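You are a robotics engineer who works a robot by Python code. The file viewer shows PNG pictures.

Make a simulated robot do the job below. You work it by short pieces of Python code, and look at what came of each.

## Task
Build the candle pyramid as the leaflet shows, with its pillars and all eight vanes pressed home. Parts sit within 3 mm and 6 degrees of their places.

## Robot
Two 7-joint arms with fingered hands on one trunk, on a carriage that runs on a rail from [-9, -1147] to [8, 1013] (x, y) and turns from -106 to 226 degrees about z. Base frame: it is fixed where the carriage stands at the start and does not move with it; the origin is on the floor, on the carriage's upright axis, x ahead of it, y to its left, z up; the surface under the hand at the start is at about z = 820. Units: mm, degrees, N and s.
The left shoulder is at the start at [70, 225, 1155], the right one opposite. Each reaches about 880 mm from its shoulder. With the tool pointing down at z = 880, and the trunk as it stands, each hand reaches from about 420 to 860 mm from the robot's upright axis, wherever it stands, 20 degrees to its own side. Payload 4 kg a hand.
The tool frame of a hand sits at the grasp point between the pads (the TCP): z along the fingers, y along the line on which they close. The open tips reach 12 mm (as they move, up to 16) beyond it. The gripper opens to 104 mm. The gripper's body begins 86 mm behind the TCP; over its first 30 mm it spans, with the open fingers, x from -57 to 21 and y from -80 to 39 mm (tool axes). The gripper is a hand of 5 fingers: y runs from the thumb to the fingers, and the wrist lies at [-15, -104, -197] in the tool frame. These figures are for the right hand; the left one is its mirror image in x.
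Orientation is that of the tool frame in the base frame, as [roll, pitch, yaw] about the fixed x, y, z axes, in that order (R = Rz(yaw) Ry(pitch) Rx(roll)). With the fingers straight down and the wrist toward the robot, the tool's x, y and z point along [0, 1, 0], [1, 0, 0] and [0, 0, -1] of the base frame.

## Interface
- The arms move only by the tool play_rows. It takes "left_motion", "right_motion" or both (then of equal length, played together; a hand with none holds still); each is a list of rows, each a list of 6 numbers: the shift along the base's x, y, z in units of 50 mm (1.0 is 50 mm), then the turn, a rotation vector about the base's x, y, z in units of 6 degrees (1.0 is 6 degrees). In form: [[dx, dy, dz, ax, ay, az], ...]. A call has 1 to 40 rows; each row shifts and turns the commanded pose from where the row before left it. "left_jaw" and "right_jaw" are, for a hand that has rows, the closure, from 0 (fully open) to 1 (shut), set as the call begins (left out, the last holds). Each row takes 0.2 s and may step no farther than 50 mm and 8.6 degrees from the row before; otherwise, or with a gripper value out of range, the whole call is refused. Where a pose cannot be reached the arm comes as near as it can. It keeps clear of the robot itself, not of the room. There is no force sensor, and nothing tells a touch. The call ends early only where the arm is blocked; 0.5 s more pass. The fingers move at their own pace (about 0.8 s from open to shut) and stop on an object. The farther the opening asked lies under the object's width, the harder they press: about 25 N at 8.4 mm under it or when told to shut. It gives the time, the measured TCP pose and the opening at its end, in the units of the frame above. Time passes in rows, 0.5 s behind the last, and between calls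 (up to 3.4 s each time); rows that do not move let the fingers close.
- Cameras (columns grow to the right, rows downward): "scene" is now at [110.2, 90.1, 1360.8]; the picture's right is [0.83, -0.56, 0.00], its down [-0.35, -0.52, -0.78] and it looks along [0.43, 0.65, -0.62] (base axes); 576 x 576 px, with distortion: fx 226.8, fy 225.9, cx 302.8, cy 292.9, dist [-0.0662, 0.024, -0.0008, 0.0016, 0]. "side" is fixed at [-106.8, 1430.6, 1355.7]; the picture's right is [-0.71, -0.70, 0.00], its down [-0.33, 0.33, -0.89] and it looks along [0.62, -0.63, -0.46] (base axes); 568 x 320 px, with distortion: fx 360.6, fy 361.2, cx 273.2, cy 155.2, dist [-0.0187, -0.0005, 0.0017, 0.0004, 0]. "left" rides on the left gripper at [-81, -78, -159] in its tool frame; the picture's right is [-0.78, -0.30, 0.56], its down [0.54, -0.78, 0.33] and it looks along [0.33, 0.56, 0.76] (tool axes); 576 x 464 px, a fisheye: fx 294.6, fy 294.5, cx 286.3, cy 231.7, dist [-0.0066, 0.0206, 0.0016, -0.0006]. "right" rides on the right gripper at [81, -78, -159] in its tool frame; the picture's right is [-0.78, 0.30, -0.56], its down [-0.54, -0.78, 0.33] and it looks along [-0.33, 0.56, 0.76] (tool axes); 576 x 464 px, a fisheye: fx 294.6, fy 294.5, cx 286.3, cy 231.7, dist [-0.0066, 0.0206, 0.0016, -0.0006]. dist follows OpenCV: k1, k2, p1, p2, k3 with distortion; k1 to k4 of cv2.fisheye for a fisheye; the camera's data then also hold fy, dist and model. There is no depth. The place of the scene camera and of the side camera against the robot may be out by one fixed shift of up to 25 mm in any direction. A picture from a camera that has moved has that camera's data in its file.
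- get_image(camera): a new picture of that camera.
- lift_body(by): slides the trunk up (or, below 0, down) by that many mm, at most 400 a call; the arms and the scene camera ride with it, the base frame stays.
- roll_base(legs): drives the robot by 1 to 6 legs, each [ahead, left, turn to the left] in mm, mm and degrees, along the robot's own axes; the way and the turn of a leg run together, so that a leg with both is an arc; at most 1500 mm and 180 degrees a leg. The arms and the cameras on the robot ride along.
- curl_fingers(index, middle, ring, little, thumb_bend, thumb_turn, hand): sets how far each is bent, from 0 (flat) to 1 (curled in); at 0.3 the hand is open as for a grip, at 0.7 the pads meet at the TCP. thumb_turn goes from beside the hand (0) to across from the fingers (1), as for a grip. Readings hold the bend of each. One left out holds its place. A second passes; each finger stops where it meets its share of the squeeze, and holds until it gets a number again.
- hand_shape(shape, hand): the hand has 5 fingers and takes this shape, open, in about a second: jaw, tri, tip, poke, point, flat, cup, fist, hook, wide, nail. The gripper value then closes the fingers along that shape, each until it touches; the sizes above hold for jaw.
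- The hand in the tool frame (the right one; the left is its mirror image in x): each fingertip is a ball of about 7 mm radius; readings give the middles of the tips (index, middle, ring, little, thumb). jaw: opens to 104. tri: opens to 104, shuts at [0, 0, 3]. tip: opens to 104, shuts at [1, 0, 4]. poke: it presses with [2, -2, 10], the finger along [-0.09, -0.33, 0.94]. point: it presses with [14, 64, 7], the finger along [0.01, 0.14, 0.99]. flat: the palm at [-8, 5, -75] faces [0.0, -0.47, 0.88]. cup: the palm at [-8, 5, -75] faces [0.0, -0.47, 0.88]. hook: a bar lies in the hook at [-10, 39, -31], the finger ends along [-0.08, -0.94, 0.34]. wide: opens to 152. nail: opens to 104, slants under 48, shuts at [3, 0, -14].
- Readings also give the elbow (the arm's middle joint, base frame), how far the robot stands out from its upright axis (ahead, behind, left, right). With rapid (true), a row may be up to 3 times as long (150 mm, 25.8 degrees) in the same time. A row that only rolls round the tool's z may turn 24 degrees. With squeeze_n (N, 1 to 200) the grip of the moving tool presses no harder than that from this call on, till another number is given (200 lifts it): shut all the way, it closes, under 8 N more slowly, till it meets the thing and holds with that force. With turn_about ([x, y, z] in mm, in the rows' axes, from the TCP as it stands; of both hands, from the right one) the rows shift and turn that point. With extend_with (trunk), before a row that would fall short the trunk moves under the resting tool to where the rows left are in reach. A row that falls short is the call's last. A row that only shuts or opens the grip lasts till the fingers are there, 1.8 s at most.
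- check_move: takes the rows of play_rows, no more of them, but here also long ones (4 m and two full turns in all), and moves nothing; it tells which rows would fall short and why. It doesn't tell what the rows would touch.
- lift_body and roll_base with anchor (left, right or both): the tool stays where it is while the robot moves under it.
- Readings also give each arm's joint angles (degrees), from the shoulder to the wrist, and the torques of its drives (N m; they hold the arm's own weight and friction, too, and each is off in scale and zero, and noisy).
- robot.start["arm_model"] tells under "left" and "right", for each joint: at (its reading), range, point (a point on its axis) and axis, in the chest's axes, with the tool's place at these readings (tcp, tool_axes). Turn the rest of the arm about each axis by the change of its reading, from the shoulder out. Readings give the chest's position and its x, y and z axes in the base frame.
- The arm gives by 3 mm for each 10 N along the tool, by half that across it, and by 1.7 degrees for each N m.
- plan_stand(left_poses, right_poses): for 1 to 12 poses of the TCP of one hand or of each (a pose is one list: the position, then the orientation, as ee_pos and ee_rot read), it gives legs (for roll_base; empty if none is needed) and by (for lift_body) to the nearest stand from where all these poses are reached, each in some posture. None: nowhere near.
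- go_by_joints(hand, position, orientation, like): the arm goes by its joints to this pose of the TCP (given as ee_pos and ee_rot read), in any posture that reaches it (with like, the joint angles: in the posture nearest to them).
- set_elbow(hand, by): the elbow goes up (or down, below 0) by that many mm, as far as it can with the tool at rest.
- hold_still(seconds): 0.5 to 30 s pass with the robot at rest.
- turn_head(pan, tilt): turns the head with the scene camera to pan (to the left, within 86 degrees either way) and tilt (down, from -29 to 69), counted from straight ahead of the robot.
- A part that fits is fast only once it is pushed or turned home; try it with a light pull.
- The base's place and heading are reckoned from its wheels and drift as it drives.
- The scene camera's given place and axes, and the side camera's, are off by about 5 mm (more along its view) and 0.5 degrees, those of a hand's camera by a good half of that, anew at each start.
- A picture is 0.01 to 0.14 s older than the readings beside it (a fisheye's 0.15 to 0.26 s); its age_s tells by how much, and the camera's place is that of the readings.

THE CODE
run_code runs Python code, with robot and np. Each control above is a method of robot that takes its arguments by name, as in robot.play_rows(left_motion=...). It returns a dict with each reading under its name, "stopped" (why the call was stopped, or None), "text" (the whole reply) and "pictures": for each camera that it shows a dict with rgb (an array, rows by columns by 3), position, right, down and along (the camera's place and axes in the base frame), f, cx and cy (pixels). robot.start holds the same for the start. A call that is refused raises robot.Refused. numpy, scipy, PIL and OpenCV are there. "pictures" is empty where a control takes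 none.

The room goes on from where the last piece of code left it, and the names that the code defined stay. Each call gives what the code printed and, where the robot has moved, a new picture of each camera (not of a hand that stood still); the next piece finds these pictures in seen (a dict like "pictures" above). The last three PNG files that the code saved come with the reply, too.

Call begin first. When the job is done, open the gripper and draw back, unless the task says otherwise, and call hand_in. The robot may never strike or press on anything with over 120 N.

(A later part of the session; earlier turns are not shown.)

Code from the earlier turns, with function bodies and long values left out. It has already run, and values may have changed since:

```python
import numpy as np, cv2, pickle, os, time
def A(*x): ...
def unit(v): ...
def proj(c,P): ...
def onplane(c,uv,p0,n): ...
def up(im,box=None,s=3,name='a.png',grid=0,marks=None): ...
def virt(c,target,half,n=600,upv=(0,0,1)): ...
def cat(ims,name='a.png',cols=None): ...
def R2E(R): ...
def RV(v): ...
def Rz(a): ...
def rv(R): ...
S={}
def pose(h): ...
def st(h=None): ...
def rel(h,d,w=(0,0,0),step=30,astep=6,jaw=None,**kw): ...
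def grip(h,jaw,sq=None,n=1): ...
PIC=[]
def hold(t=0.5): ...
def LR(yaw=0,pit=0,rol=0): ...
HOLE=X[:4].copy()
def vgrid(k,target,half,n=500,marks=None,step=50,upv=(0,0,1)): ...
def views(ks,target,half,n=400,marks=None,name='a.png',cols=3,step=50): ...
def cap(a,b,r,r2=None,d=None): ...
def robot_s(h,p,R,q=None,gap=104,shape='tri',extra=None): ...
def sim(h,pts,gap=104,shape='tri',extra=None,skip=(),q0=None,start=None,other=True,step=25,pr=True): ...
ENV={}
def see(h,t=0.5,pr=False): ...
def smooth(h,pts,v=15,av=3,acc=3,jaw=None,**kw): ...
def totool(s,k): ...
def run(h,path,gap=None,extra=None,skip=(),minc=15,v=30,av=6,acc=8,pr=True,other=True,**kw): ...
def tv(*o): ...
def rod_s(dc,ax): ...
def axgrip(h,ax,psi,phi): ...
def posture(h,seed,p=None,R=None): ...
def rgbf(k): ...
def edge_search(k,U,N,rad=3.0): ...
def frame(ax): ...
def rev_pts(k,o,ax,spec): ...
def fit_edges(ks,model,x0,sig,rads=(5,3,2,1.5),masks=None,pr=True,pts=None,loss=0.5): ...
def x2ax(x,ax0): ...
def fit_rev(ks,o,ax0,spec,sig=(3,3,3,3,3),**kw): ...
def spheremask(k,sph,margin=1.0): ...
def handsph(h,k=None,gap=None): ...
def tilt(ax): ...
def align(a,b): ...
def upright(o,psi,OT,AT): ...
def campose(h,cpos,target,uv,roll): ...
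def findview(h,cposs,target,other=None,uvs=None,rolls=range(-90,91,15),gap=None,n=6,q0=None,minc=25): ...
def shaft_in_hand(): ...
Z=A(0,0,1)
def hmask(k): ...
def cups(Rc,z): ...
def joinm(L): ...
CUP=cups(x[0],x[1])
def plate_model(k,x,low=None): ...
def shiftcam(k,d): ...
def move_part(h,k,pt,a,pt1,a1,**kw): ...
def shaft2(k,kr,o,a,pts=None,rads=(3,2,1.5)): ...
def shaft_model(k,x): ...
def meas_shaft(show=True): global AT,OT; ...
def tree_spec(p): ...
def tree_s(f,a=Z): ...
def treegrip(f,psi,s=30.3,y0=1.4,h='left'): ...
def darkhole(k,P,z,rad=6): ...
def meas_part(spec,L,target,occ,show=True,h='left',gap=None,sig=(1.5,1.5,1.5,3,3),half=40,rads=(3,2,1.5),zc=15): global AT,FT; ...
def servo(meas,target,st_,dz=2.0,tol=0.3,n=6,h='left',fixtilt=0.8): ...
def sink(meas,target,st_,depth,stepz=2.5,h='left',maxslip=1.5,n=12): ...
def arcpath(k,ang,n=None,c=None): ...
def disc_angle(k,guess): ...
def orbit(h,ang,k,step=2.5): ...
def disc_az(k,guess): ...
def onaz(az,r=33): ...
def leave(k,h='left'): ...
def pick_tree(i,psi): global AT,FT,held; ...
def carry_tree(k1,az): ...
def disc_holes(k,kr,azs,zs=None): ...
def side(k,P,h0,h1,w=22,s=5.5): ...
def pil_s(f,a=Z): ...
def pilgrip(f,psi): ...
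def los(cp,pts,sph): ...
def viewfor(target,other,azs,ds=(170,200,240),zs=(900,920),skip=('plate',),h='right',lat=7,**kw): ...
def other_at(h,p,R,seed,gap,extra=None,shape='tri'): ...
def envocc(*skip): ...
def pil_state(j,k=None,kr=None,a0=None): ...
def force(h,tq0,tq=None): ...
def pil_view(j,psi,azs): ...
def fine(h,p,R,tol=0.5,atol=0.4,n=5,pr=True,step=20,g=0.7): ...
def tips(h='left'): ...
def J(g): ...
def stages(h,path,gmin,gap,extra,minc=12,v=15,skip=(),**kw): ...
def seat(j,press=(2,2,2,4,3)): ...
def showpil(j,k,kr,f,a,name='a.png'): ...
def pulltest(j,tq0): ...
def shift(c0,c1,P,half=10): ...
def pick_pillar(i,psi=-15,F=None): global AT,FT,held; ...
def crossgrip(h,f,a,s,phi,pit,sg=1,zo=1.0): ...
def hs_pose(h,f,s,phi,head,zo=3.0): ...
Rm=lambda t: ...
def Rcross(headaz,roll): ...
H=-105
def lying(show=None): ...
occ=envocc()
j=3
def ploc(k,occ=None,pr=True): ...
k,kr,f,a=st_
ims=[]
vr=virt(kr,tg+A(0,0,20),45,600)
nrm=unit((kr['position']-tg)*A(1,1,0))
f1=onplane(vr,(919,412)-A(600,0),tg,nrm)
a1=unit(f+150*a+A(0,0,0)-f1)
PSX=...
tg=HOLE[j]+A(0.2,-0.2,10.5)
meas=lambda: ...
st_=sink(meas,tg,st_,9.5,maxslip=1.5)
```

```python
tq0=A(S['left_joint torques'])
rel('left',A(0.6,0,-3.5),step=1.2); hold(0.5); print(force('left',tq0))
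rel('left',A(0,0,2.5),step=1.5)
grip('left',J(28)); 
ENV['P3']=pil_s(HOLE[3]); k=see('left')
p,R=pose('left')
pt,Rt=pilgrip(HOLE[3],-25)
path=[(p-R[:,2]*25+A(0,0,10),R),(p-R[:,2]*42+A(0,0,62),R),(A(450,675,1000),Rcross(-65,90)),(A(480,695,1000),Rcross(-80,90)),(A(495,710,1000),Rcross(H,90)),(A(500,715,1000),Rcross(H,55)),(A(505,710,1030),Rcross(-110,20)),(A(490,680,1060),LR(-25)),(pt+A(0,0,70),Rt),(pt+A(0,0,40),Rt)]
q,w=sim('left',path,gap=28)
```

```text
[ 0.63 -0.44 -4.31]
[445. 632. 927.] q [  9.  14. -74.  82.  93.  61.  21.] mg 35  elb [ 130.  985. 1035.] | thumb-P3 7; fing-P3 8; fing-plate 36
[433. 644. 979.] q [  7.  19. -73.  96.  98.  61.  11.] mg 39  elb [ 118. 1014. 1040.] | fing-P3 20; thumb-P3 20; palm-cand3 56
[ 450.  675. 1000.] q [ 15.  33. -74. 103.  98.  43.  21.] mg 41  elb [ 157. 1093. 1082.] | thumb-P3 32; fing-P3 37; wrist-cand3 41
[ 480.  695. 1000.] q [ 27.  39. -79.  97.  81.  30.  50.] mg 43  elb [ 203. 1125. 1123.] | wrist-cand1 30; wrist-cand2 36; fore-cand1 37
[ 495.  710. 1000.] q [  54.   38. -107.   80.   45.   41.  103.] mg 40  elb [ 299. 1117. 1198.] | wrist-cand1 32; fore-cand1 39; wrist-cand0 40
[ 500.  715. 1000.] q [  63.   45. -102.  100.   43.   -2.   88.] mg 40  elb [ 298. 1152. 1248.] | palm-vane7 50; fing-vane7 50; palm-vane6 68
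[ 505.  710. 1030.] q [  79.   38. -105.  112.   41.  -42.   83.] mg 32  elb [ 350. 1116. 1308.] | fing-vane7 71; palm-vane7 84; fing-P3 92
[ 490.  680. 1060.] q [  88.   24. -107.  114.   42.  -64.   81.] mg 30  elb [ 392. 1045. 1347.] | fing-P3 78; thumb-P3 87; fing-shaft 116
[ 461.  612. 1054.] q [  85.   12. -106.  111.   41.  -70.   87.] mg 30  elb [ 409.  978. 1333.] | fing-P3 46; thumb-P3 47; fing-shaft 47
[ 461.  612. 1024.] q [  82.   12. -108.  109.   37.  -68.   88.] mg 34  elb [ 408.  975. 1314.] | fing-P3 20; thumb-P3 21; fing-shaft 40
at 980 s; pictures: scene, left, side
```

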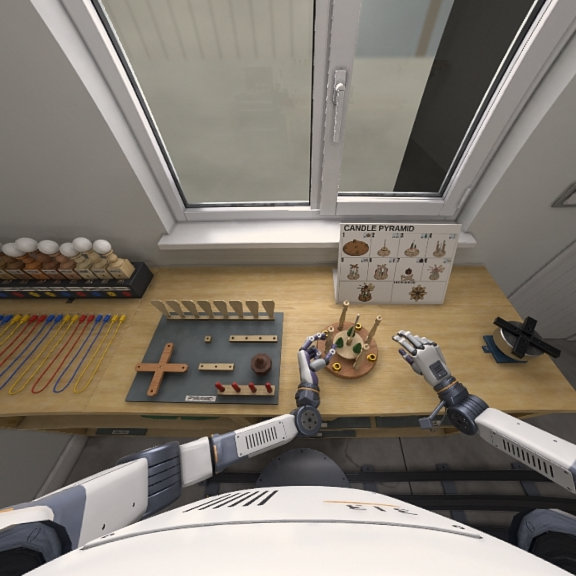

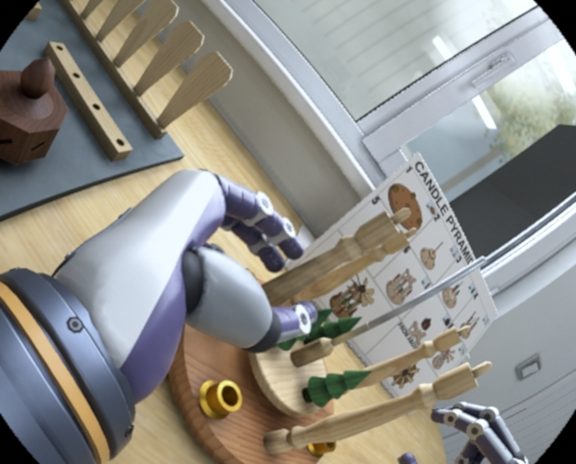

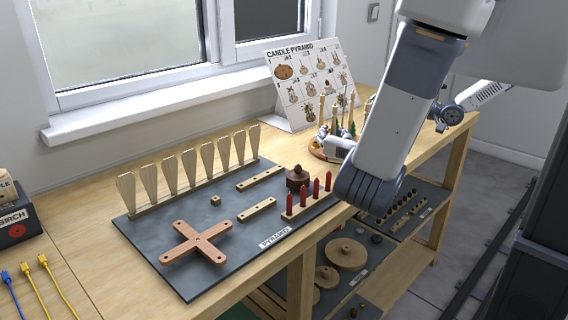

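```python
run('left',path[:1],minc=5,v=8,acc=3,pr=False)
for leg in(path[1:3],path[3:5],path[5:6],path[6:7]):
    run('left',leg,minc=15,v=20,av=4,acc=5,pr=False)
st('left')
posture('left',[45,30,-60,110,20,-50,50])
run('left',path[7:],minc=15,v=20,av=4,acc=5)
occ=envocc('P3')
k,kr,f,a=pil_state(3,a0=Z); showpil(3,k,kr,f,a)
```

```text
left [504.9, 709.2, 1030.1] [-179.7, 20.0, 69.8] gap 26.8 q [79.6, 37.1, -105.5, 111.1, 41.3, -41.4, 82.5] elb [350.9, 1115.3, 1311.1]
posture [ 44.  34. -62. 111.  40. -62.  53.] err 0.0 dev 27 elbow [ 283. 1099. 1161.]
left [504.3, 708.6, 1029.2] [-179.8, 19.9, 69.8] gap 26.8 q [42.9, 33.4, -60.7, 111.2, 40.1, -62.9, 51.9] elb [281.9, 1096.6, 1157.1]
[ 490.  680. 1060.] q [ 52.  23. -69. 114.  30. -84.  52.] mg 30  elb [ 332. 1040. 1176.] | fing-P3 78; thumb-P3 86; fing-shaft 117
[ 461.  612. 1054.] q [ 52.  12. -74. 111.  24. -89.  58.] mg 26  elb [ 344.  977. 1164.] | fing-P3 46; thumb-P3 46; fing-shaft 47
[ 461.  612. 1024.] q [ 50.  13. -76. 109.  21. -85.  58.] mg 28  elb [ 334.  981. 1153.] | fing-P3 20; thumb-P3 21; fing-shaft 41
gap 0.60 tilt [-0.18 -0.04] top off [-0.47 -0.11] tcp [ -1.08   1.49 184.81] open 26.8 tq [14.81, -2.32, 6.43, 5.1, -0.65, 0.57, -0.04]
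at 999 s; pictures: scene, left, side, a.png
```

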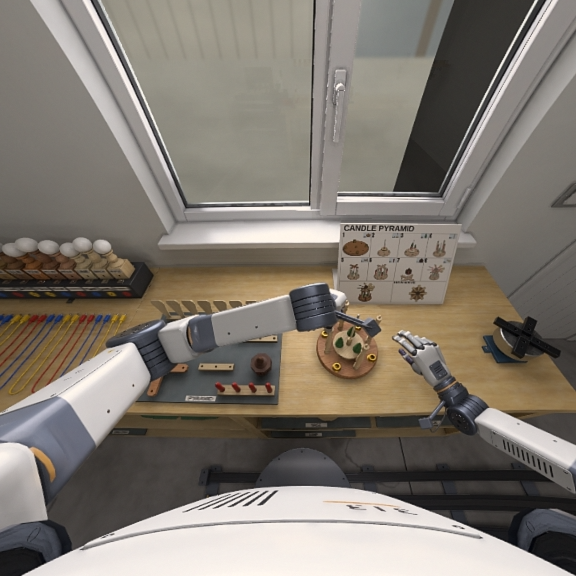

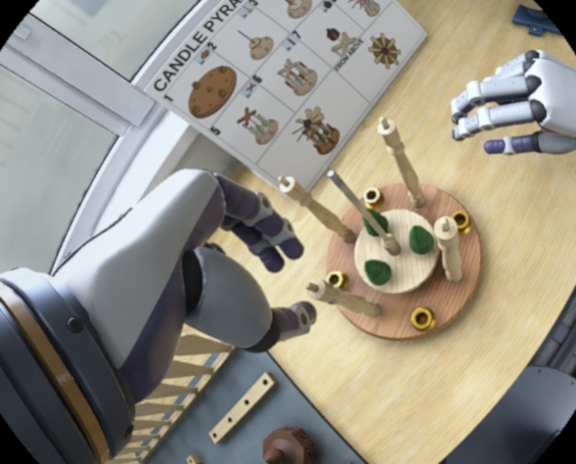

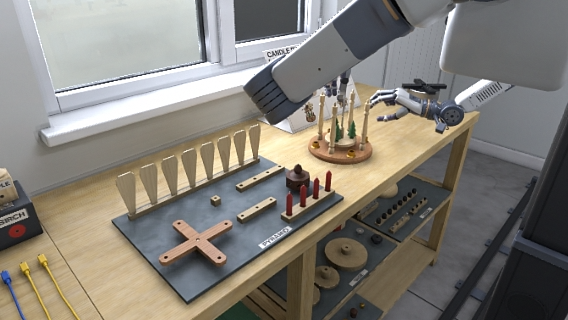

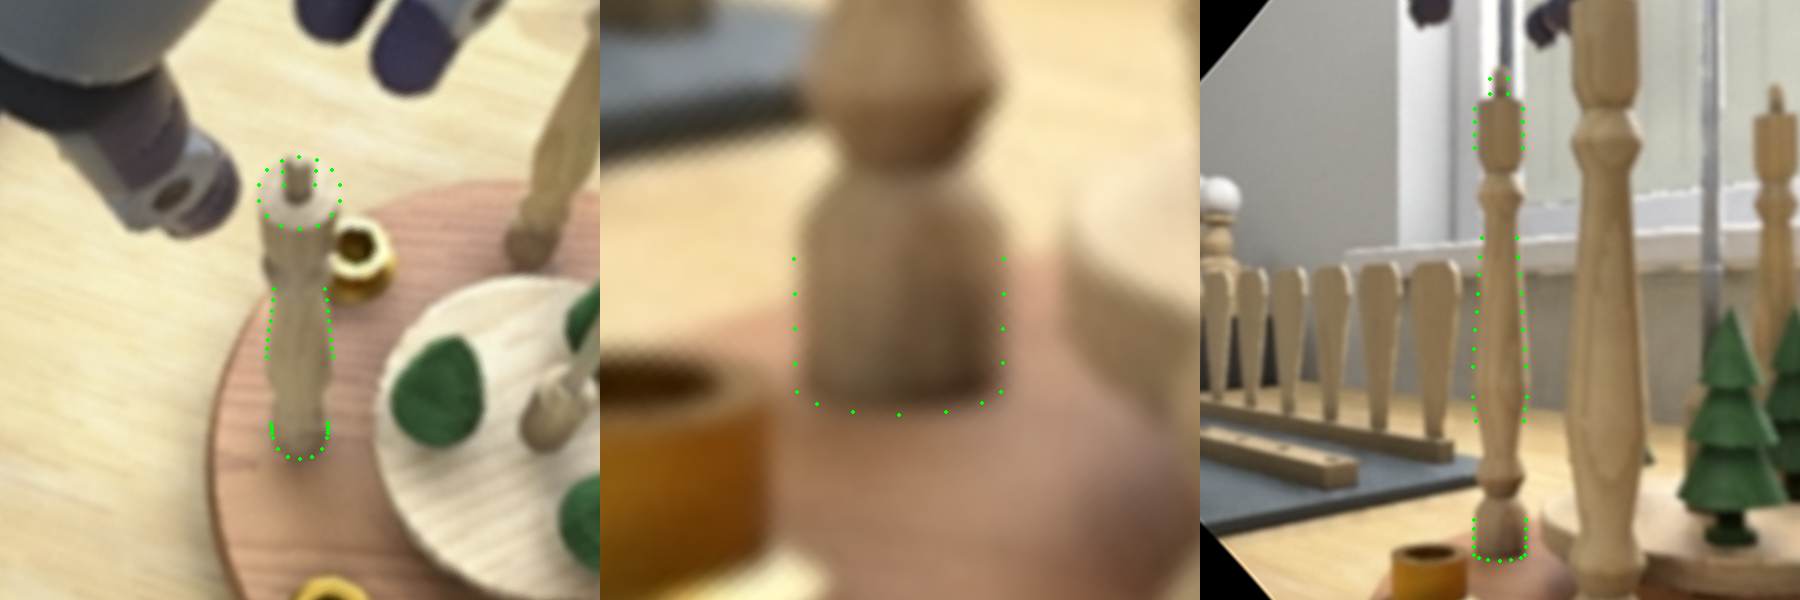

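```python
smooth('left',[(pt+A(0,0,1),Rt)],v=8); k=fine('left',pt,Rt,tol=0.5,n=4)
grip('left',J(18),sq=6); grip('left',J(7),sq=14)
k,kr,f,a,tq0=seat(3,press=(3,3,4,3))
n0=len(PIC)
pulltest(3,tq0)
k,kr,f,a=pil_state(3)
Rs=[c for c in PIC[n0:] if c['cam']=='right']
for c1 in Rs: print(c1['id'],'bead',shift(Rs[0],c1,HOLE[3]+A(0,0,22),9),'cup',shift(Rs[0],c1,CUP[1]-A(0,0,6),12))
```

```text
fine left 1 at [460.93 612.18 984.54] err [ 0.35  0.08 -0.48] [-0.13  0.11 -0.13]
gap 0.62 tilt [-0.01 -0.04] top off [-0.03 -0.1 ] tcp [ -2.     0.8  144.45] open 11.5 tq [14.74, -3.16, 6.39, 5.26, -0.74, 0.61, -0.01]
[ -9.3  10.2   4.4   8.4  10.6   3.4   0.4 -10.    1.7]
gap 1.03 tilt [-0.06 -0.07] top off [-0.17 -0.18] tcp [ -1.76   1.06 144.37] open 11.0 tq [14.16, -3.58, 6.35, 5.41, -0.64, 0.76, 0.0]
gap 0.54 tilt [ 0.04 -0.14] top off [ 0.12 -0.37] tcp [ -1.53   1.25 143.79] open 9.3 tq [12.73, -2.36, 4.39, 4.13, -0.24, 0.66, 0.03]
   F [ 0.61 -1.23 -6.1 ] [-10.2  10.    2.7   7.7  10.7   3.1  -1.2 -10.    1.4]
gap 0.54 tilt [-0.1  -0.09] top off [-0.27 -0.25] tcp [ -1.39   0.95 143.3 ] open 10.3 tq [11.09, -1.88, 3.69, 3.0, 0.05, 0.43, 0.01]
   F [ 0.78 -1.51 -9.83] [ -9.3  10.1   2.7   9.6  10.3   2.3  -0.1 -10.1   2. ]
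gap 0.68 tilt [-0.14 -0.19] top off [-0.36 -0.49] tcp [ -1.39   0.66 143.11] open 10.4 tq [8.42, 0.32, 1.56, 1.26, 0.56, -0.14, -0.08]
   F [  0.76  -0.63 -16.45] [ -9.3  10.1   2.7   9.6  10.3   2.3  -0.1 -10.1   2. ]
gap 0.65 tilt [-0.1  -0.24] top off [-0.27 -0.62] tcp [ -1.24  -0.39 141.79] open 10.8 tq [7.24, 0.93, 1.01, -0.58, 0.49, 0.01, -0.08]
   F [  3.89  -3.1  -22.14] [ -7.9  10.4   3.1  10.1   9.7   1.5   0.5 -11.5   1.9]
eased [ 2.27  1.21 -4.58]
[ -0.24   1.03 140.52]
fine left 2 at [460.56 612.55 983.73] err [ 0.72 -0.29 -0.16] [-0.01 -0.02 -0.  ]
gap 0.73 tilt [-0.16 -0.01] top off [-0.43 -0.02] tcp [ -1.95   0.82 144.41] open 8.7 tq [14.64, -2.69, 6.0, 5.69, -0.54, 0.25, -0.06]
gap 0.23 tilt [-0.09  0.03] top off [-0.23  0.09] tcp [ -1.95   0.71 144.9 ] open 10.0 tq [14.18, -3.51, 6.2, 5.82, -0.6, 0.54, -0.04]
   F [ 0.05 -1.1   0.06] rise 0.49
gap 0.47 tilt [-0.06  0.03] top off [-0.16  0.08] tcp [ -1.58   0.69 146.58] open 9.3 tq [15.04, -3.06, 6.52, 6.28, -0.8, 0.58, -0.03]
   F [ 0.3  -0.41  1.69] rise 2.17
gap 0.41 tilt [-0.18  0.07] top off [-0.48  0.18] tcp [ -1.69   0.62 144.91] open 29.8 tq [13.99, -2.74, 5.93, 5.1, -0.64, 0.56, -0.02]
581 bead [0. 0.] cup [0. 0.]
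583 bead [-0.11  0.02] cup [0.22 0.5 ]
585 bead [-0.06  0.38] cup [-0.08  0.37]
587 bead [-0.23 -0.01] cup [-0.01  0.29]
at 1027 s; pictures: scene, left, side, a.png
```

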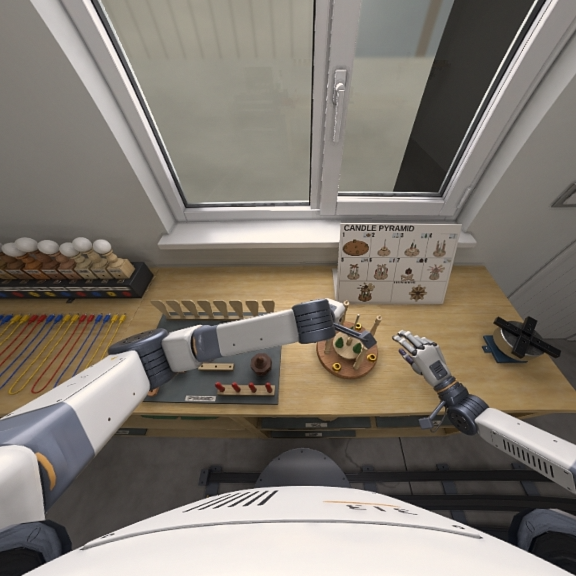

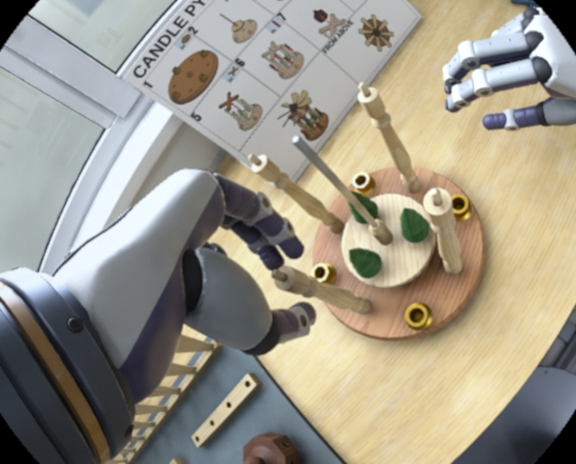

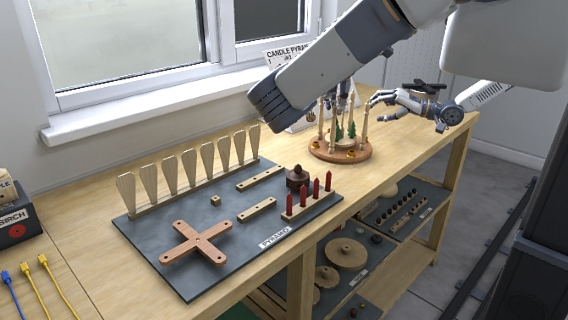

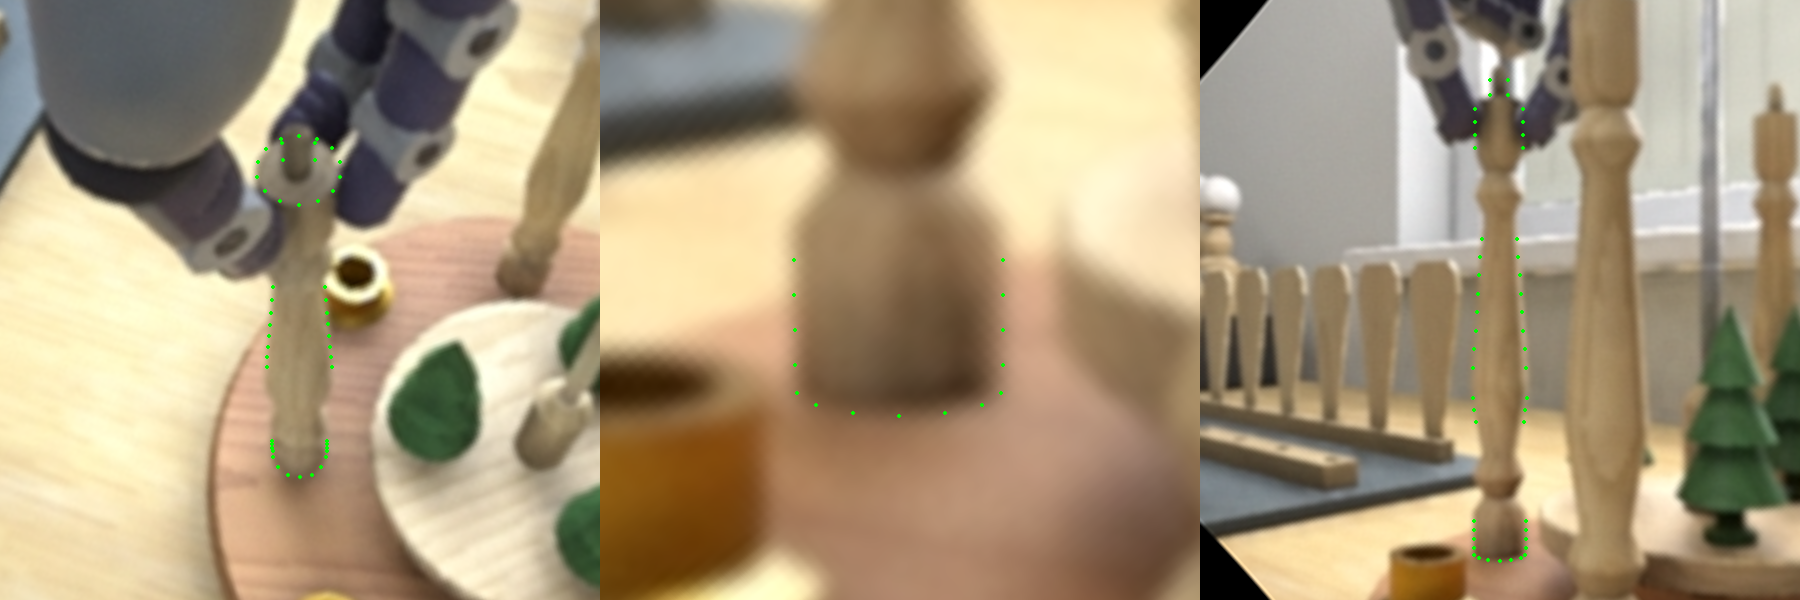

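```python
p,R=pose('left'); smooth('left',[(p+A(0,0,45),R),(p+A(0,20,70),R)],v=10)
run('left',[(A(490,720,1040),LR(-25)),(A(480,840,990),LR(-15))],minc=20,pr=False)
kh1=see('left'); st('left')
posture('left',[10,60,10,105,75,-85,10])
run('left',[(A(450,900,960),LR(-5))],minc=20); kh2=see('left')
run('left',[(A(440,1010,950),LR(10))],minc=20); kh3=see('left')
run('left',[(A(440,1130,935),LR(20))],minc=20); kc1=see('left')
run('left',[(A(408,1132,900),LR(40))],minc=15); kc2=see('left'); st('left')
CR=A(408.05,1131.7,854.9)
views([kh3,kc1,kc2],CR,110,620)
```

```text
left [479.9, 839.7, 989.9] [-180.0, 0.1, 74.8] gap 29.8 q [39.4, 48.2, -65.9, 121.2, 25.2, -69.0, 54.8] elb [231.9, 1164.7, 1186.1]
posture [ 15.  32. -34. 121.  19. -79.  30.] err 0.0 dev 19 elbow [ 165. 1094. 1086.]
left [480.0, 839.1, 991.6] [179.9, 0.0, 74.6] gap 29.8 q [15.1, 32.2, -33.9, 121.5, 19.3, -79.3, 29.5] elb [166.8, 1095.7, 1086.2]
[450. 900. 960.] q [  3.  38. -28. 125.  14. -75.  38.] mg 19  elb [ 108. 1127. 1092.] | thumb-cand1 91; thumb-cand0 91; thumb-hub 94
[ 440. 1010.  950.] q [ -9.  47. -14. 124.  16. -69.  46.] mg 19  elb [  58. 1168. 1127.] | thumb-cand0 84; thumb-cross 88; fing-cross 94
[ 440. 1130.  935.] q [-18.  53.  -0. 114.  24. -59.  47.] mg 22  elb [  30. 1196. 1164.] | fing-cross 63; thumb-cross 64; fing-tray 96
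[ 408. 1132.  900.] q [-20.  41.   1. 114.   7. -69.  61.] mg 29  elb [   6. 1147. 1116.] | fing-cross 28; thumb-cross 30; fing-tray 60
left [408.4, 1132.1, 898.8] [180.0, -0.1, 129.9] gap 29.8 q [-19.8, 40.7, 1.0, 114.0, 6.6, -69.2, 60.5] elb [3.1, 1146.0, 1115.1]
at 1043 s; pictures: scene, left, side, a.png
```

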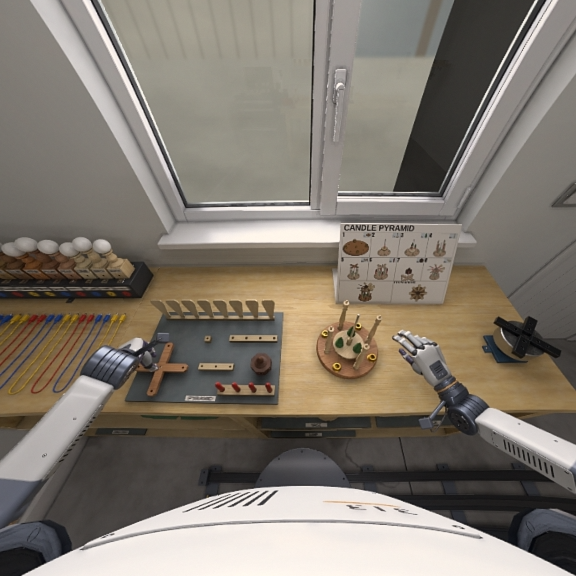

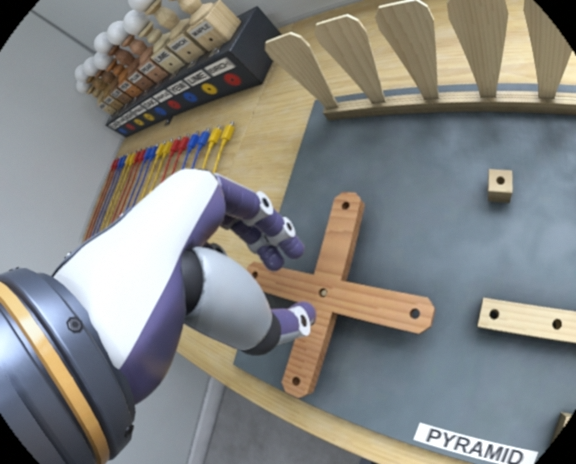

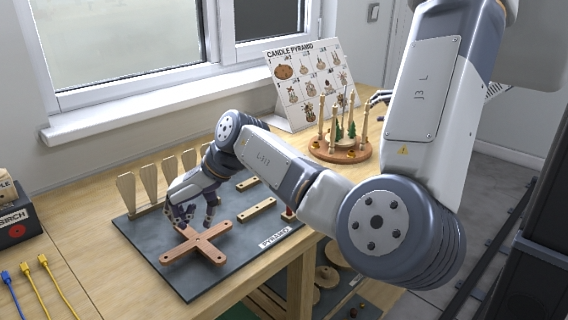

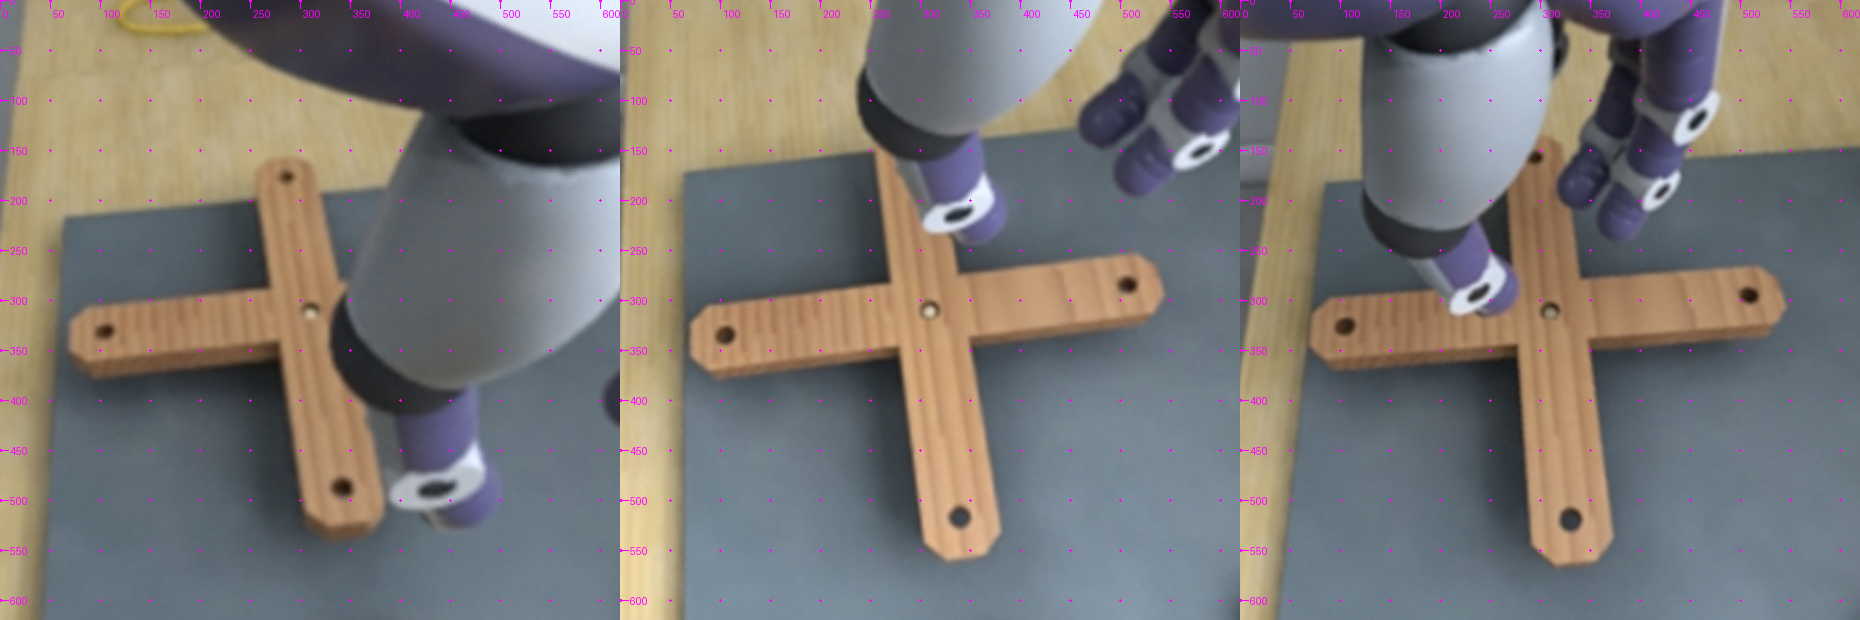

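```python
CW,CRH,CT=12.,3.4,9.
def cross_local(w=None,rh=None,rc=None):
    w=w or CW; rh=rh or CRH; rc=rc or rh; P=[];T=[]
    for i in range(4):
        R=Rz(90*i); s=np.linspace(18,72,7)
        for sg in(1,-1): P.append(np.c_[s,0*s+sg*w,0*s]@R.T); T.append(np.tile(R[:,0],(7,1)))
        t=np.arange(8)*np.pi/4; P.append(np.c_[72+rh*np.cos(t),rh*np.sin(t),0*t]@R.T); T.append(np.c_[-np.sin(t),np.cos(t),0*t]@R.T)
    P.append(np.c_[rc*np.cos(t),rc*np.sin(t),0*t]); T.append(np.c_[-np.sin(t),np.cos(t),0*t])
    return np.vstack(P),np.vstack(T)
def m(k,x):
    P,T=cross_local(x[4],x[5],x[6]); R=Rz(x[3]); return P@R.T+x[:3],T@R.T
kk=[kh3,kc1,kc2]
mk=[spheremask(k,np.vstack([v for n,v in robot_s('left',k['p'],k['R'],None,30,'tri').items() if n!='cam']),1) for k in kk]
x=fit_edges(kk,m,np.r_[CR,-0.8,12,3.4,3.4],[2,2,2,2,1,1,1],rads=(2,1.5),masks=mk)
CR=x[:3]; CYAW=x[3]; CW=x[4]; CRH=x[5]
ims=[]
for k in(kh3,kc2):
    v=virt(k,CR+A(-10,-30,0),70,900); P=m(k,x)[0]
    L=np.array([[s,-CW,-t] for s,t in[(-70,6),(-60,8),(-50,10),(-40,12),(40,12),(50,10),(60,8),(70,6)]]+[[0,-s,0] for s in(80,82,84,86)])@Rz(CYAW).T+CR
    ims.append(up(v,None,1,None,marks=proj(v,np.vstack([P,L]))))
cat(ims)
```

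```text
fit [ 407.93 1131.8   854.54   -0.78   12.2     3.23    3.55] sd [0.07 0.16 0.28 0.06 0.06 0.08 0.2 ] n 154 med 0.10
at 1043 s; pictures: a.png
```

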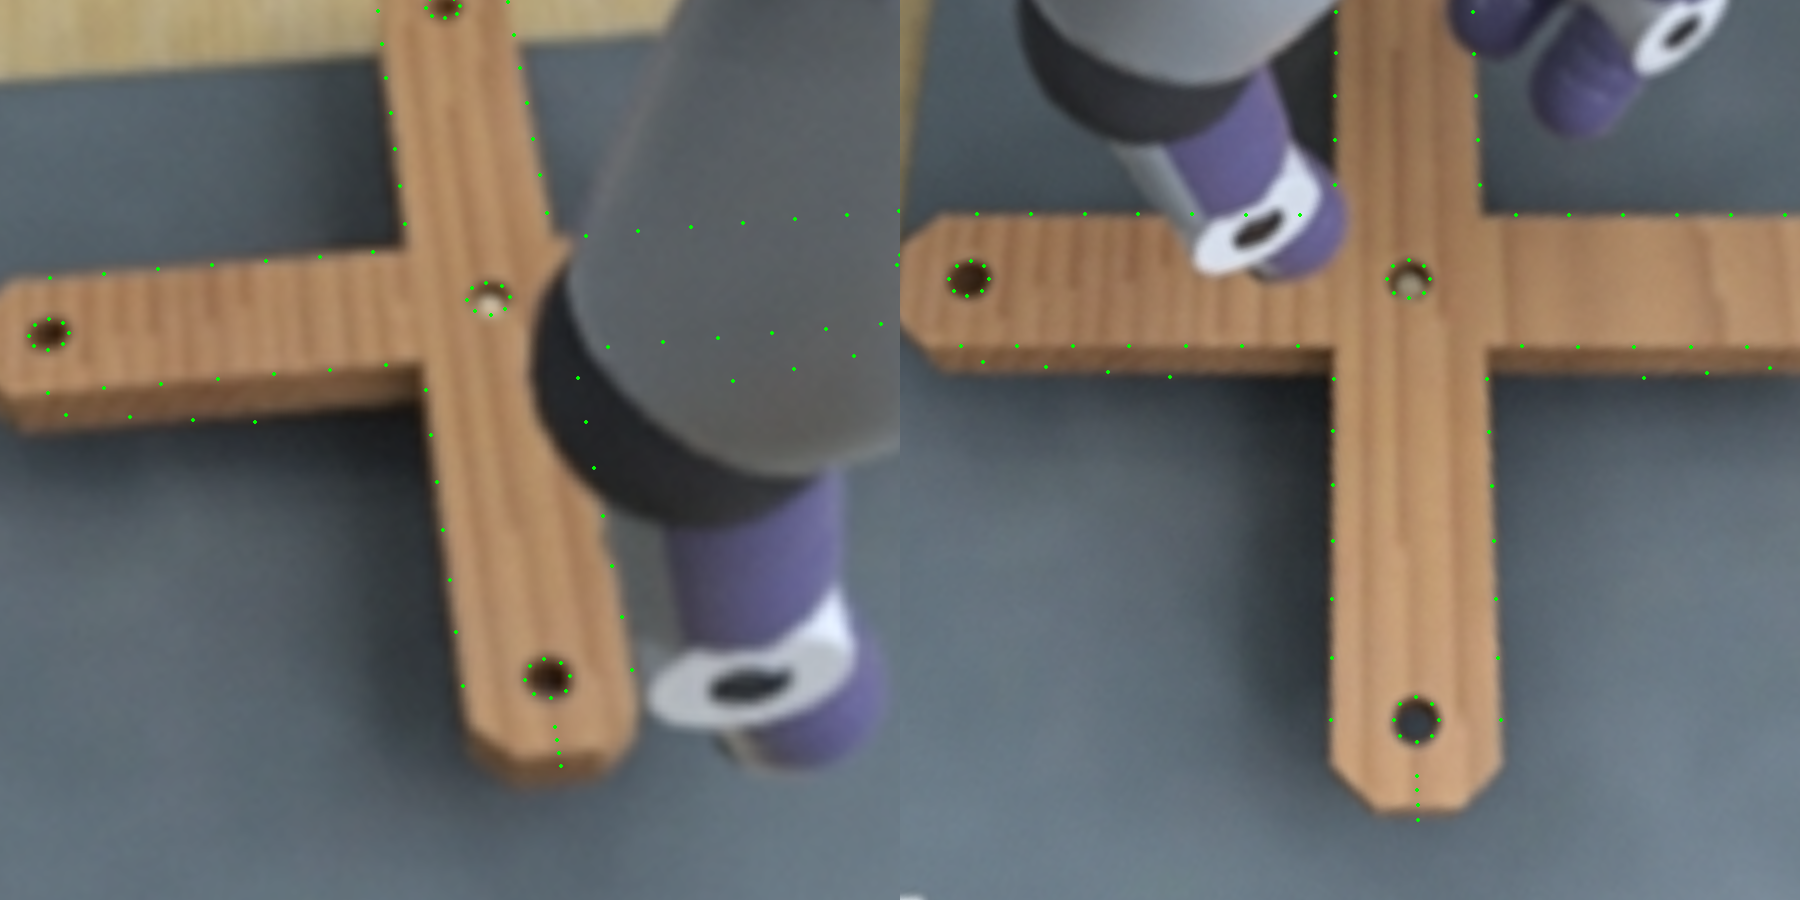

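```python
CW=12.1; CT=10.
def cross_s(o,R):
    out=[]
    for i in range(4):
        Q=R@Rz(90*i)
        for y in(-7,0,7): out.append(cap(o+Q@A(0,y,-5),o+Q@A(80,y,-5),5.5,d=5))
    return np.vstack(out)
ENV['cross']=cross_s(CR,Rz(CYAW))
psi=CYAW+45; R=LR(psi); p=CR+A(0,0,-5)-R@A(0,-4.3,3)
grip('left',J(64),sq=5)
run('left',[(p+A(0,0,25),R)],gap=64,minc=8)
fine('left',p+A(0,0,20),R,tol=0.7,n=2)
q,w=sim('left',[(p,R)],gap=64)
smooth('left',[(p+A(0,0,0.5),R)],v=6); k=fine('left',p,R,tol=0.4,n=5)
I0=vgrid(k,CR,70,600)[1]
grip('left',J(36),sq=4); hold(0.5); k=see('left'); print(S['left_finger_gap'],tips())
cat([I0,vgrid(k,CR,70,600,cross_local()[0]@Rz(CYAW).T+CR)[1]])
```

```text
[ 411. 1135.  878.] q [-18.  38.  -0. 110.   3. -69.  63.] mg 34  elb [  11. 1130. 1100.] | fing-cross 17; thumb-cross 18; fing-tray 38
fine left 1 at [ 410.83 1135.2   872.46] err [ 0.18 -0.4   0.08] [-0.08 -0.07 -0.14]
[ 411. 1135.  853.] q [-17.  36.  -3. 106.   1. -65.  64.] mg 38  elb [  13. 1124. 1097.] | thumb-cross 4; fing-cross 4; fing-tray 13
fine left 5 at [ 411.04 1135.09  852.95] err [-0.03 -0.29 -0.4 ] [-0.03 -0.05 -0.19]
44.6 [ -8.9  28.6   3.7   8.9  28.8   4.3   1.5 -30.4   2.4]
at 1055 s; pictures: scene, left, side, a.png
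```

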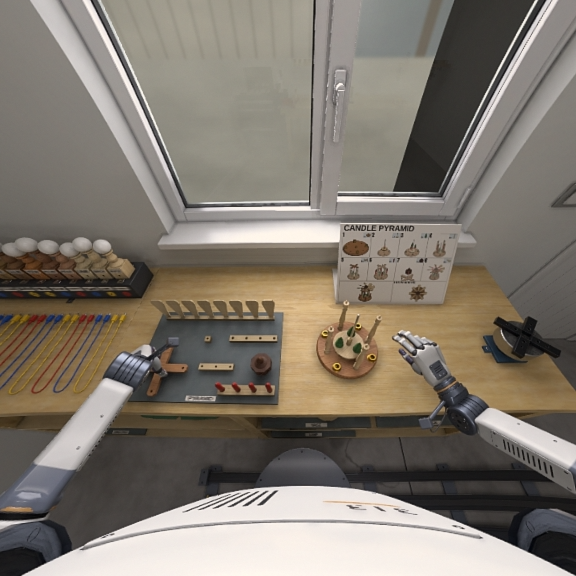

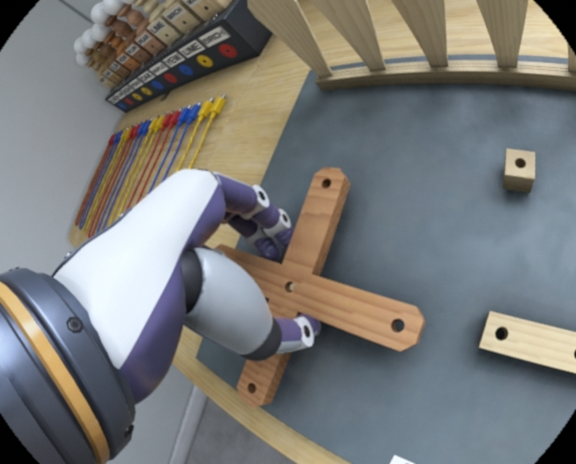

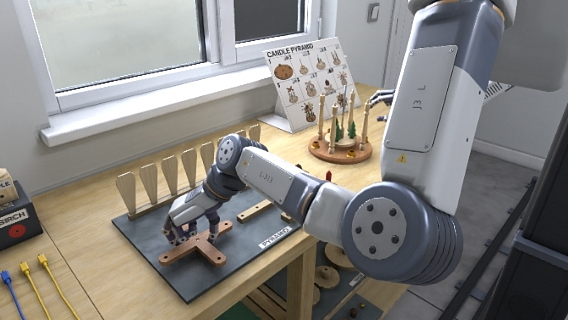

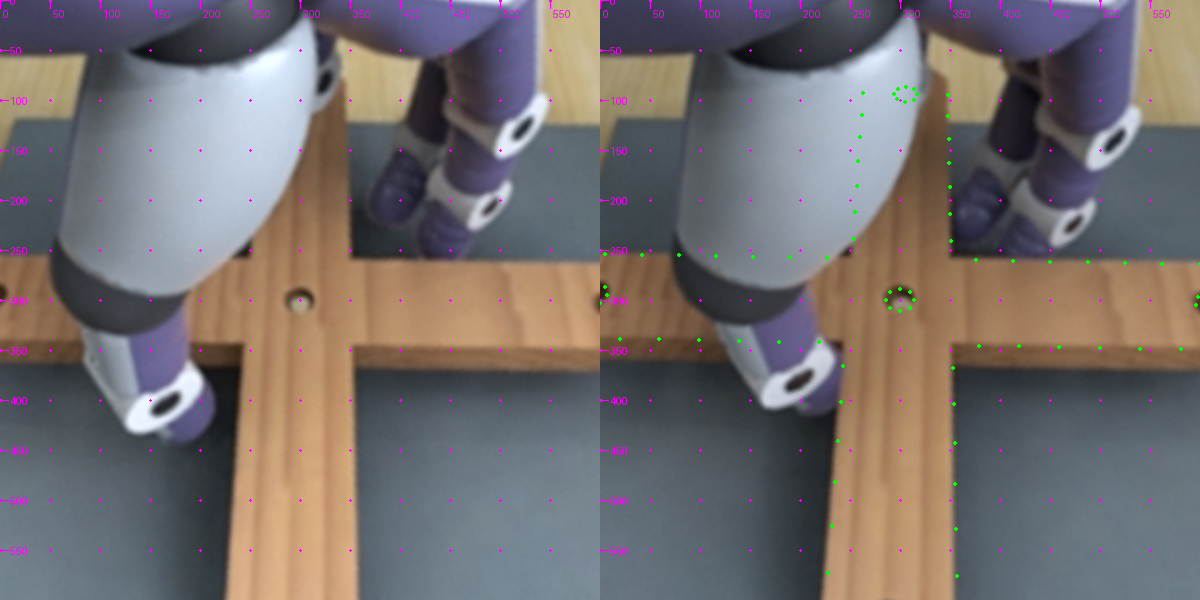

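```python
grip('left',J(41),sq=12); k0=see('left'); print(S['left_finger_gap'],tips())
XO=k0['R'].T@(CR-k0['p']); XR=k0['R'].T@Rz(CYAW); held=totool(ENV.pop('cross'),k0)
CL=cross_local(12.1,3.25,3.5)
def cross_model(k,o,R):
    P,T=CL; c=(k['position']-o)@R
    if c[2]>0: Pl,Tl=[P],[T]
    else: Pl,Tl=[P-A(0,0,CT)],[T]
    if k['cam']=='right':
        for i in range(4):
            Q=Rz(90*i); s=np.linspace(20,72,6); cc=c@Q
            for sg in(1,-1):
                if cc[1]*sg>25: Pl.append(np.c_[s,0*s+sg*12.1,0*s-(CT if c[2]>0 else 0)]@Q.T); Tl.append(np.tile(Q[:,0],(6,1)))
    return np.vstack(Pl)@R.T+o,np.vstack(Tl)@R.T
def fit_cross(ks,o,R,oc,sig=(1,1,1,1,1,1),rads=(2.5,1.5),pr=False):
    m=lambda k,x:cross_model(k,o+x[:3],RV(x[3:])@R)
    x=fit_edges(ks,m,np.zeros(6),sig,rads=rads,masks=[spheremask(k,oc,0.5) for k in ks],pr=pr)
    return o+x[:3],RV(x[3:])@R
def cross_in_hand():
    global XO,XR
    k=see('left'); o,R=fit_cross([k],k['p']+k['R']@XO,k['R']@XR,handsph('left',k),pr=True)
    XO=k['R'].T@(o-k['p']); XR=k['R'].T@R; print('o',o,'rot',rv(R),'XO',XO,S['left_finger_gap'],tips())
    v=virt(k,o,100,600); return up(v,None,1,None,marks=proj(v,cross_model(k,o,R)[0]))
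I=[cross_in_hand()]
rel('left',A(0,0,5),step=1.5); I.append(cross_in_hand()); hold(5); cross_in_hand()
if S['left_finger_gap']>42:
    rel('left',A(0,0,20),step=4); I.append(cross_in_hand())
cat(I)
OL=other_at('left',A(479,541,1000),LR(-32),[40,10,-57,100,20,-70,40],45)
cands=[np.round(A(479+d*np.cos(np.radians(az)),541+d*np.sin(np.radians(az)),z)) for az in(-150,-140,-130,-120) for d in(230,260) for z in(930,950)]
ENV['tmp']=cross_s(A(479,541,1020),Rz(13.2))
vw=findview('right',cands,A(479,541,1010),OL,n=5,minc=30,rolls=range(-105,1,15),uvs=[(110,230),(170,130),(150,340),(150,230)]); ENV.pop('tmp');
```

```text
41.4 [ -9.6  29.    4.7   7.8  29.1   3.9   0.  -30.1   3.1]
fit [-0.33  0.51  0.62  0.21 -0.32 -0.6 ] sd [0.08 0.21 0.3  0.53 0.18 0.1 ] n 55 med 0.11
o [ 407.52 1132.4   854.93] rot [ 0.2  -0.33 -1.35] XO [ 0.37 -4.79 -1.92] 43.7 [ -9.6  29.    4.7   7.8  29.1   3.9   0.  -30.1   3.1]
fit [ 0.12  0.18  0.02  0.07 -0.22  0.34] sd [0.09 0.22 0.33 0.54 0.2  0.1 ] n 50 med 0.09
o [ 407.6  1130.51  858.98] rot [ 0.32 -0.5  -1.04] XO [ 0.41 -4.58 -1.94] 42.2 [ -8.7  29.2   3.7   9.   28.7   3.1   0.4 -28.8   3.3]
fit [ 0.09  0.14 -0.37  0.12  1.02 -0.01] sd [0.09 0.22 0.31 0.52 0.17 0.1 ] n 49 med 0.10
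o [ 407.54 1130.9   858.43] rot [ 0.43  0.51 -1.05] XO [ 0.45 -4.42 -1.57] 42.7 [ -8.7  29.2   3.7   8.7  28.3   4.7  -0.5 -29.8   3.3]
fit [-0.01 -0.07 -0.1   0.    0.09  0.28] sd [0.09 0.22 0.32 0.51 0.19 0.1 ] n 52 med 0.09
o [ 407.44 1132.82  878.94] rot [ 0.4   0.58 -0.73] XO [ 0.41 -4.47 -1.47] 42.7 [ -8.7  29.2   3.7   8.7  28.3   4.7  -0.5 -29.8   3.3]
0 48 cam [254. 411. 950.] (170, 130) -15 tcp [448. 394. 952.] q [-15.  57. -39.  94.  55.  54. -12.] elb [  43.  195. 1171.] fing-P1 57; fing-tmp 60
1 48 cam [254. 411. 950.] (110, 230) -30 tcp [ 435.  394. 1019.] q [-13.  54. -39.  89.  47.  75.  -8.] elb [  45.  206. 1156.] wrist-table 62; fore-table 68
2 48 cam [254. 411. 930.] (170, 130) -30 tcp [442. 385. 972.] q [-17.  55. -36.  94.  51.  60. -25.] elb [  32.  200. 1166.] fing-tmp 61; fing-P1 67
3 47 cam [254. 411. 950.] (150, 230) -30 tcp [ 427.  424. 1037.] q [-15.  59. -38.  97.  40.  68. -25.] elb [  46.  187. 1183.] thumb-tmp 63; fing-tmp 67
4 47 cam [254. 411. 930.] (150, 230) -30 tcp [ 422.  421. 1028.] q [-13.  56. -39.  92.  37.  74. -23.] elb [  46.  198. 1166.] thumb-tmp 69; fing-tmp 69
at 1066 s; pictures: scene, left, side, a.png
```

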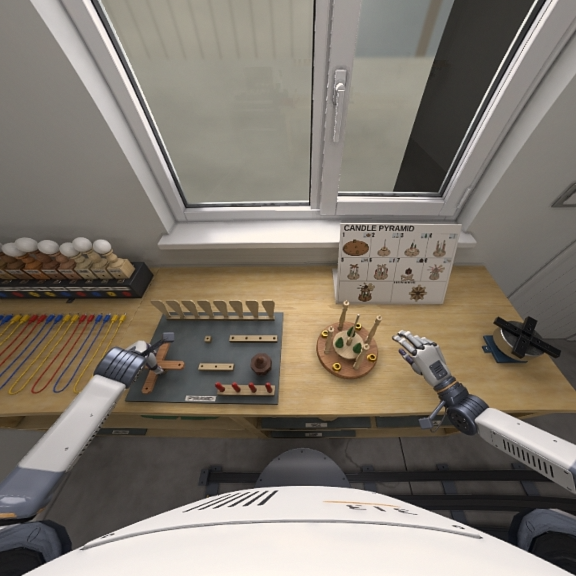

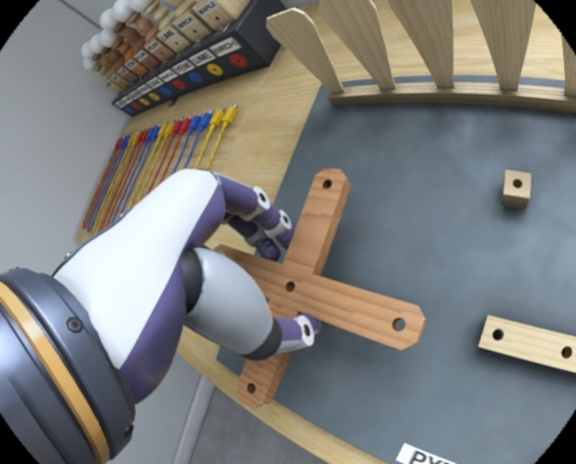

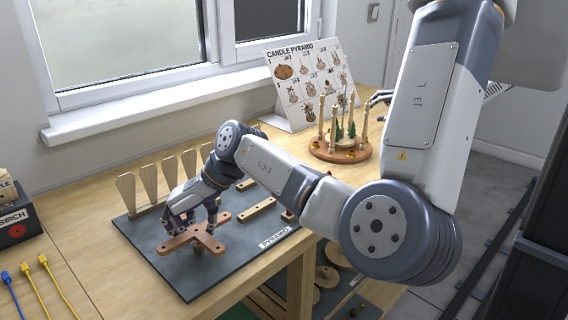

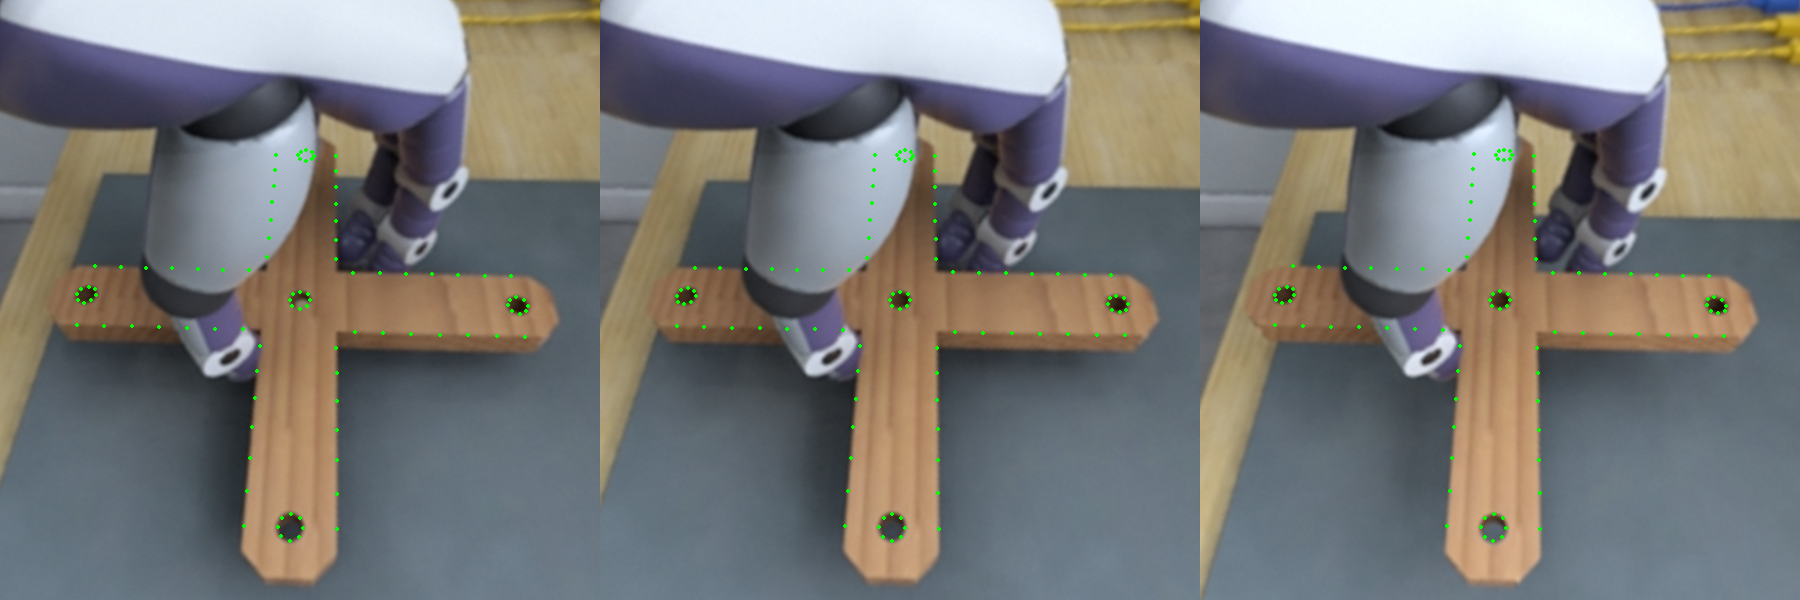

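```python
run('right',[(vw[0][1],vw[0][2])],minc=20)
def place(o,R,XO,XR): Rt=R@XR.T; return o-Rt@XO,Rt
RC=Rz(13.18-90)
pc,Rc=place(A(479.15,541.5,1035.6+10+20),RC,XO,XR); print(pc,R2E(Rc))
legs=[[(A(420,1125,930),None),(A(450,1020,955),LR(20))],[(A(480,880,985),LR(-10)),(A(480,780,1040),Rc)],[(A(475,700,1068),Rc),(pc+A(0,60,3),Rc)]]
q,w=sim('left',[pp for l in legs for pp in l]+[(pc,Rc),(pc-A(0,0,65),Rc)],gap=44,extra=held)
```

```text
[448. 394. 952.] q [-15.  57. -39.  94.  55.  54. -12.] mg 50  elb [  43.  195. 1171.] | fing-P1 51; wrist-table 75; thumb-cups 81
[ 482.73  538.79 1064.15] [179.89   0.62  58.34]
[ 420. 1125.  930.] q [-15.  40.   1. 117.   6. -78.  62.] mg 27  elb [  25. 1140. 1107.] | fing-tray 55; thumb-tray 55; held-tray 56
[ 450. 1020.  955.] q [ -6.  41. -12. 122.  11. -77.  50.] mg 22  elb [  65. 1143. 1105.] | held-cand0 71; held-vane4 72; held-vane3 73
[480. 880. 985.] q [ 11.  35. -29. 122.  19. -78.  31.] mg 21  elb [ 146. 1112. 1091.] | held-vane5 58; held-vane4 64; held-vane6 69
[ 480.  780. 1040.] q [ 25.  28. -37. 122.  30. -84.  19.] mg 21  elb [ 218. 1072. 1094.] | held-vane5 63; held-vane6 64; held-vane7 77
[ 475.  700. 1068.] q [ 32.  16. -45. 119.  23. -92.  25.] mg 23  elb [ 260. 1002. 1091.] | held-P3 61; held-shaft 80; fing-P3 88
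[ 483.  599. 1067.] q [ 36.   2. -52. 106.  15. -92.  30.] mg 22  elb [ 287.  918. 1099.] | held-shaft 25; fing-shaft 43; thumb-P3 55
[ 483.  539. 1064.] q [ 39.  -7. -56.  97.  12. -90.  32.] mg 16  elb [ 293.  869. 1110.] | held-shaft 21; thumb-shaft 29; fing-shaft 29
[483. 539. 999.] q [ 34.  -4. -59.  93.   9. -81.  33.] mg 17  elb [ 273.  882. 1091.] | held-shaft -8; held-P2 -7; held-P1 -7
at 1068 s; pictures: scene, right, side
```

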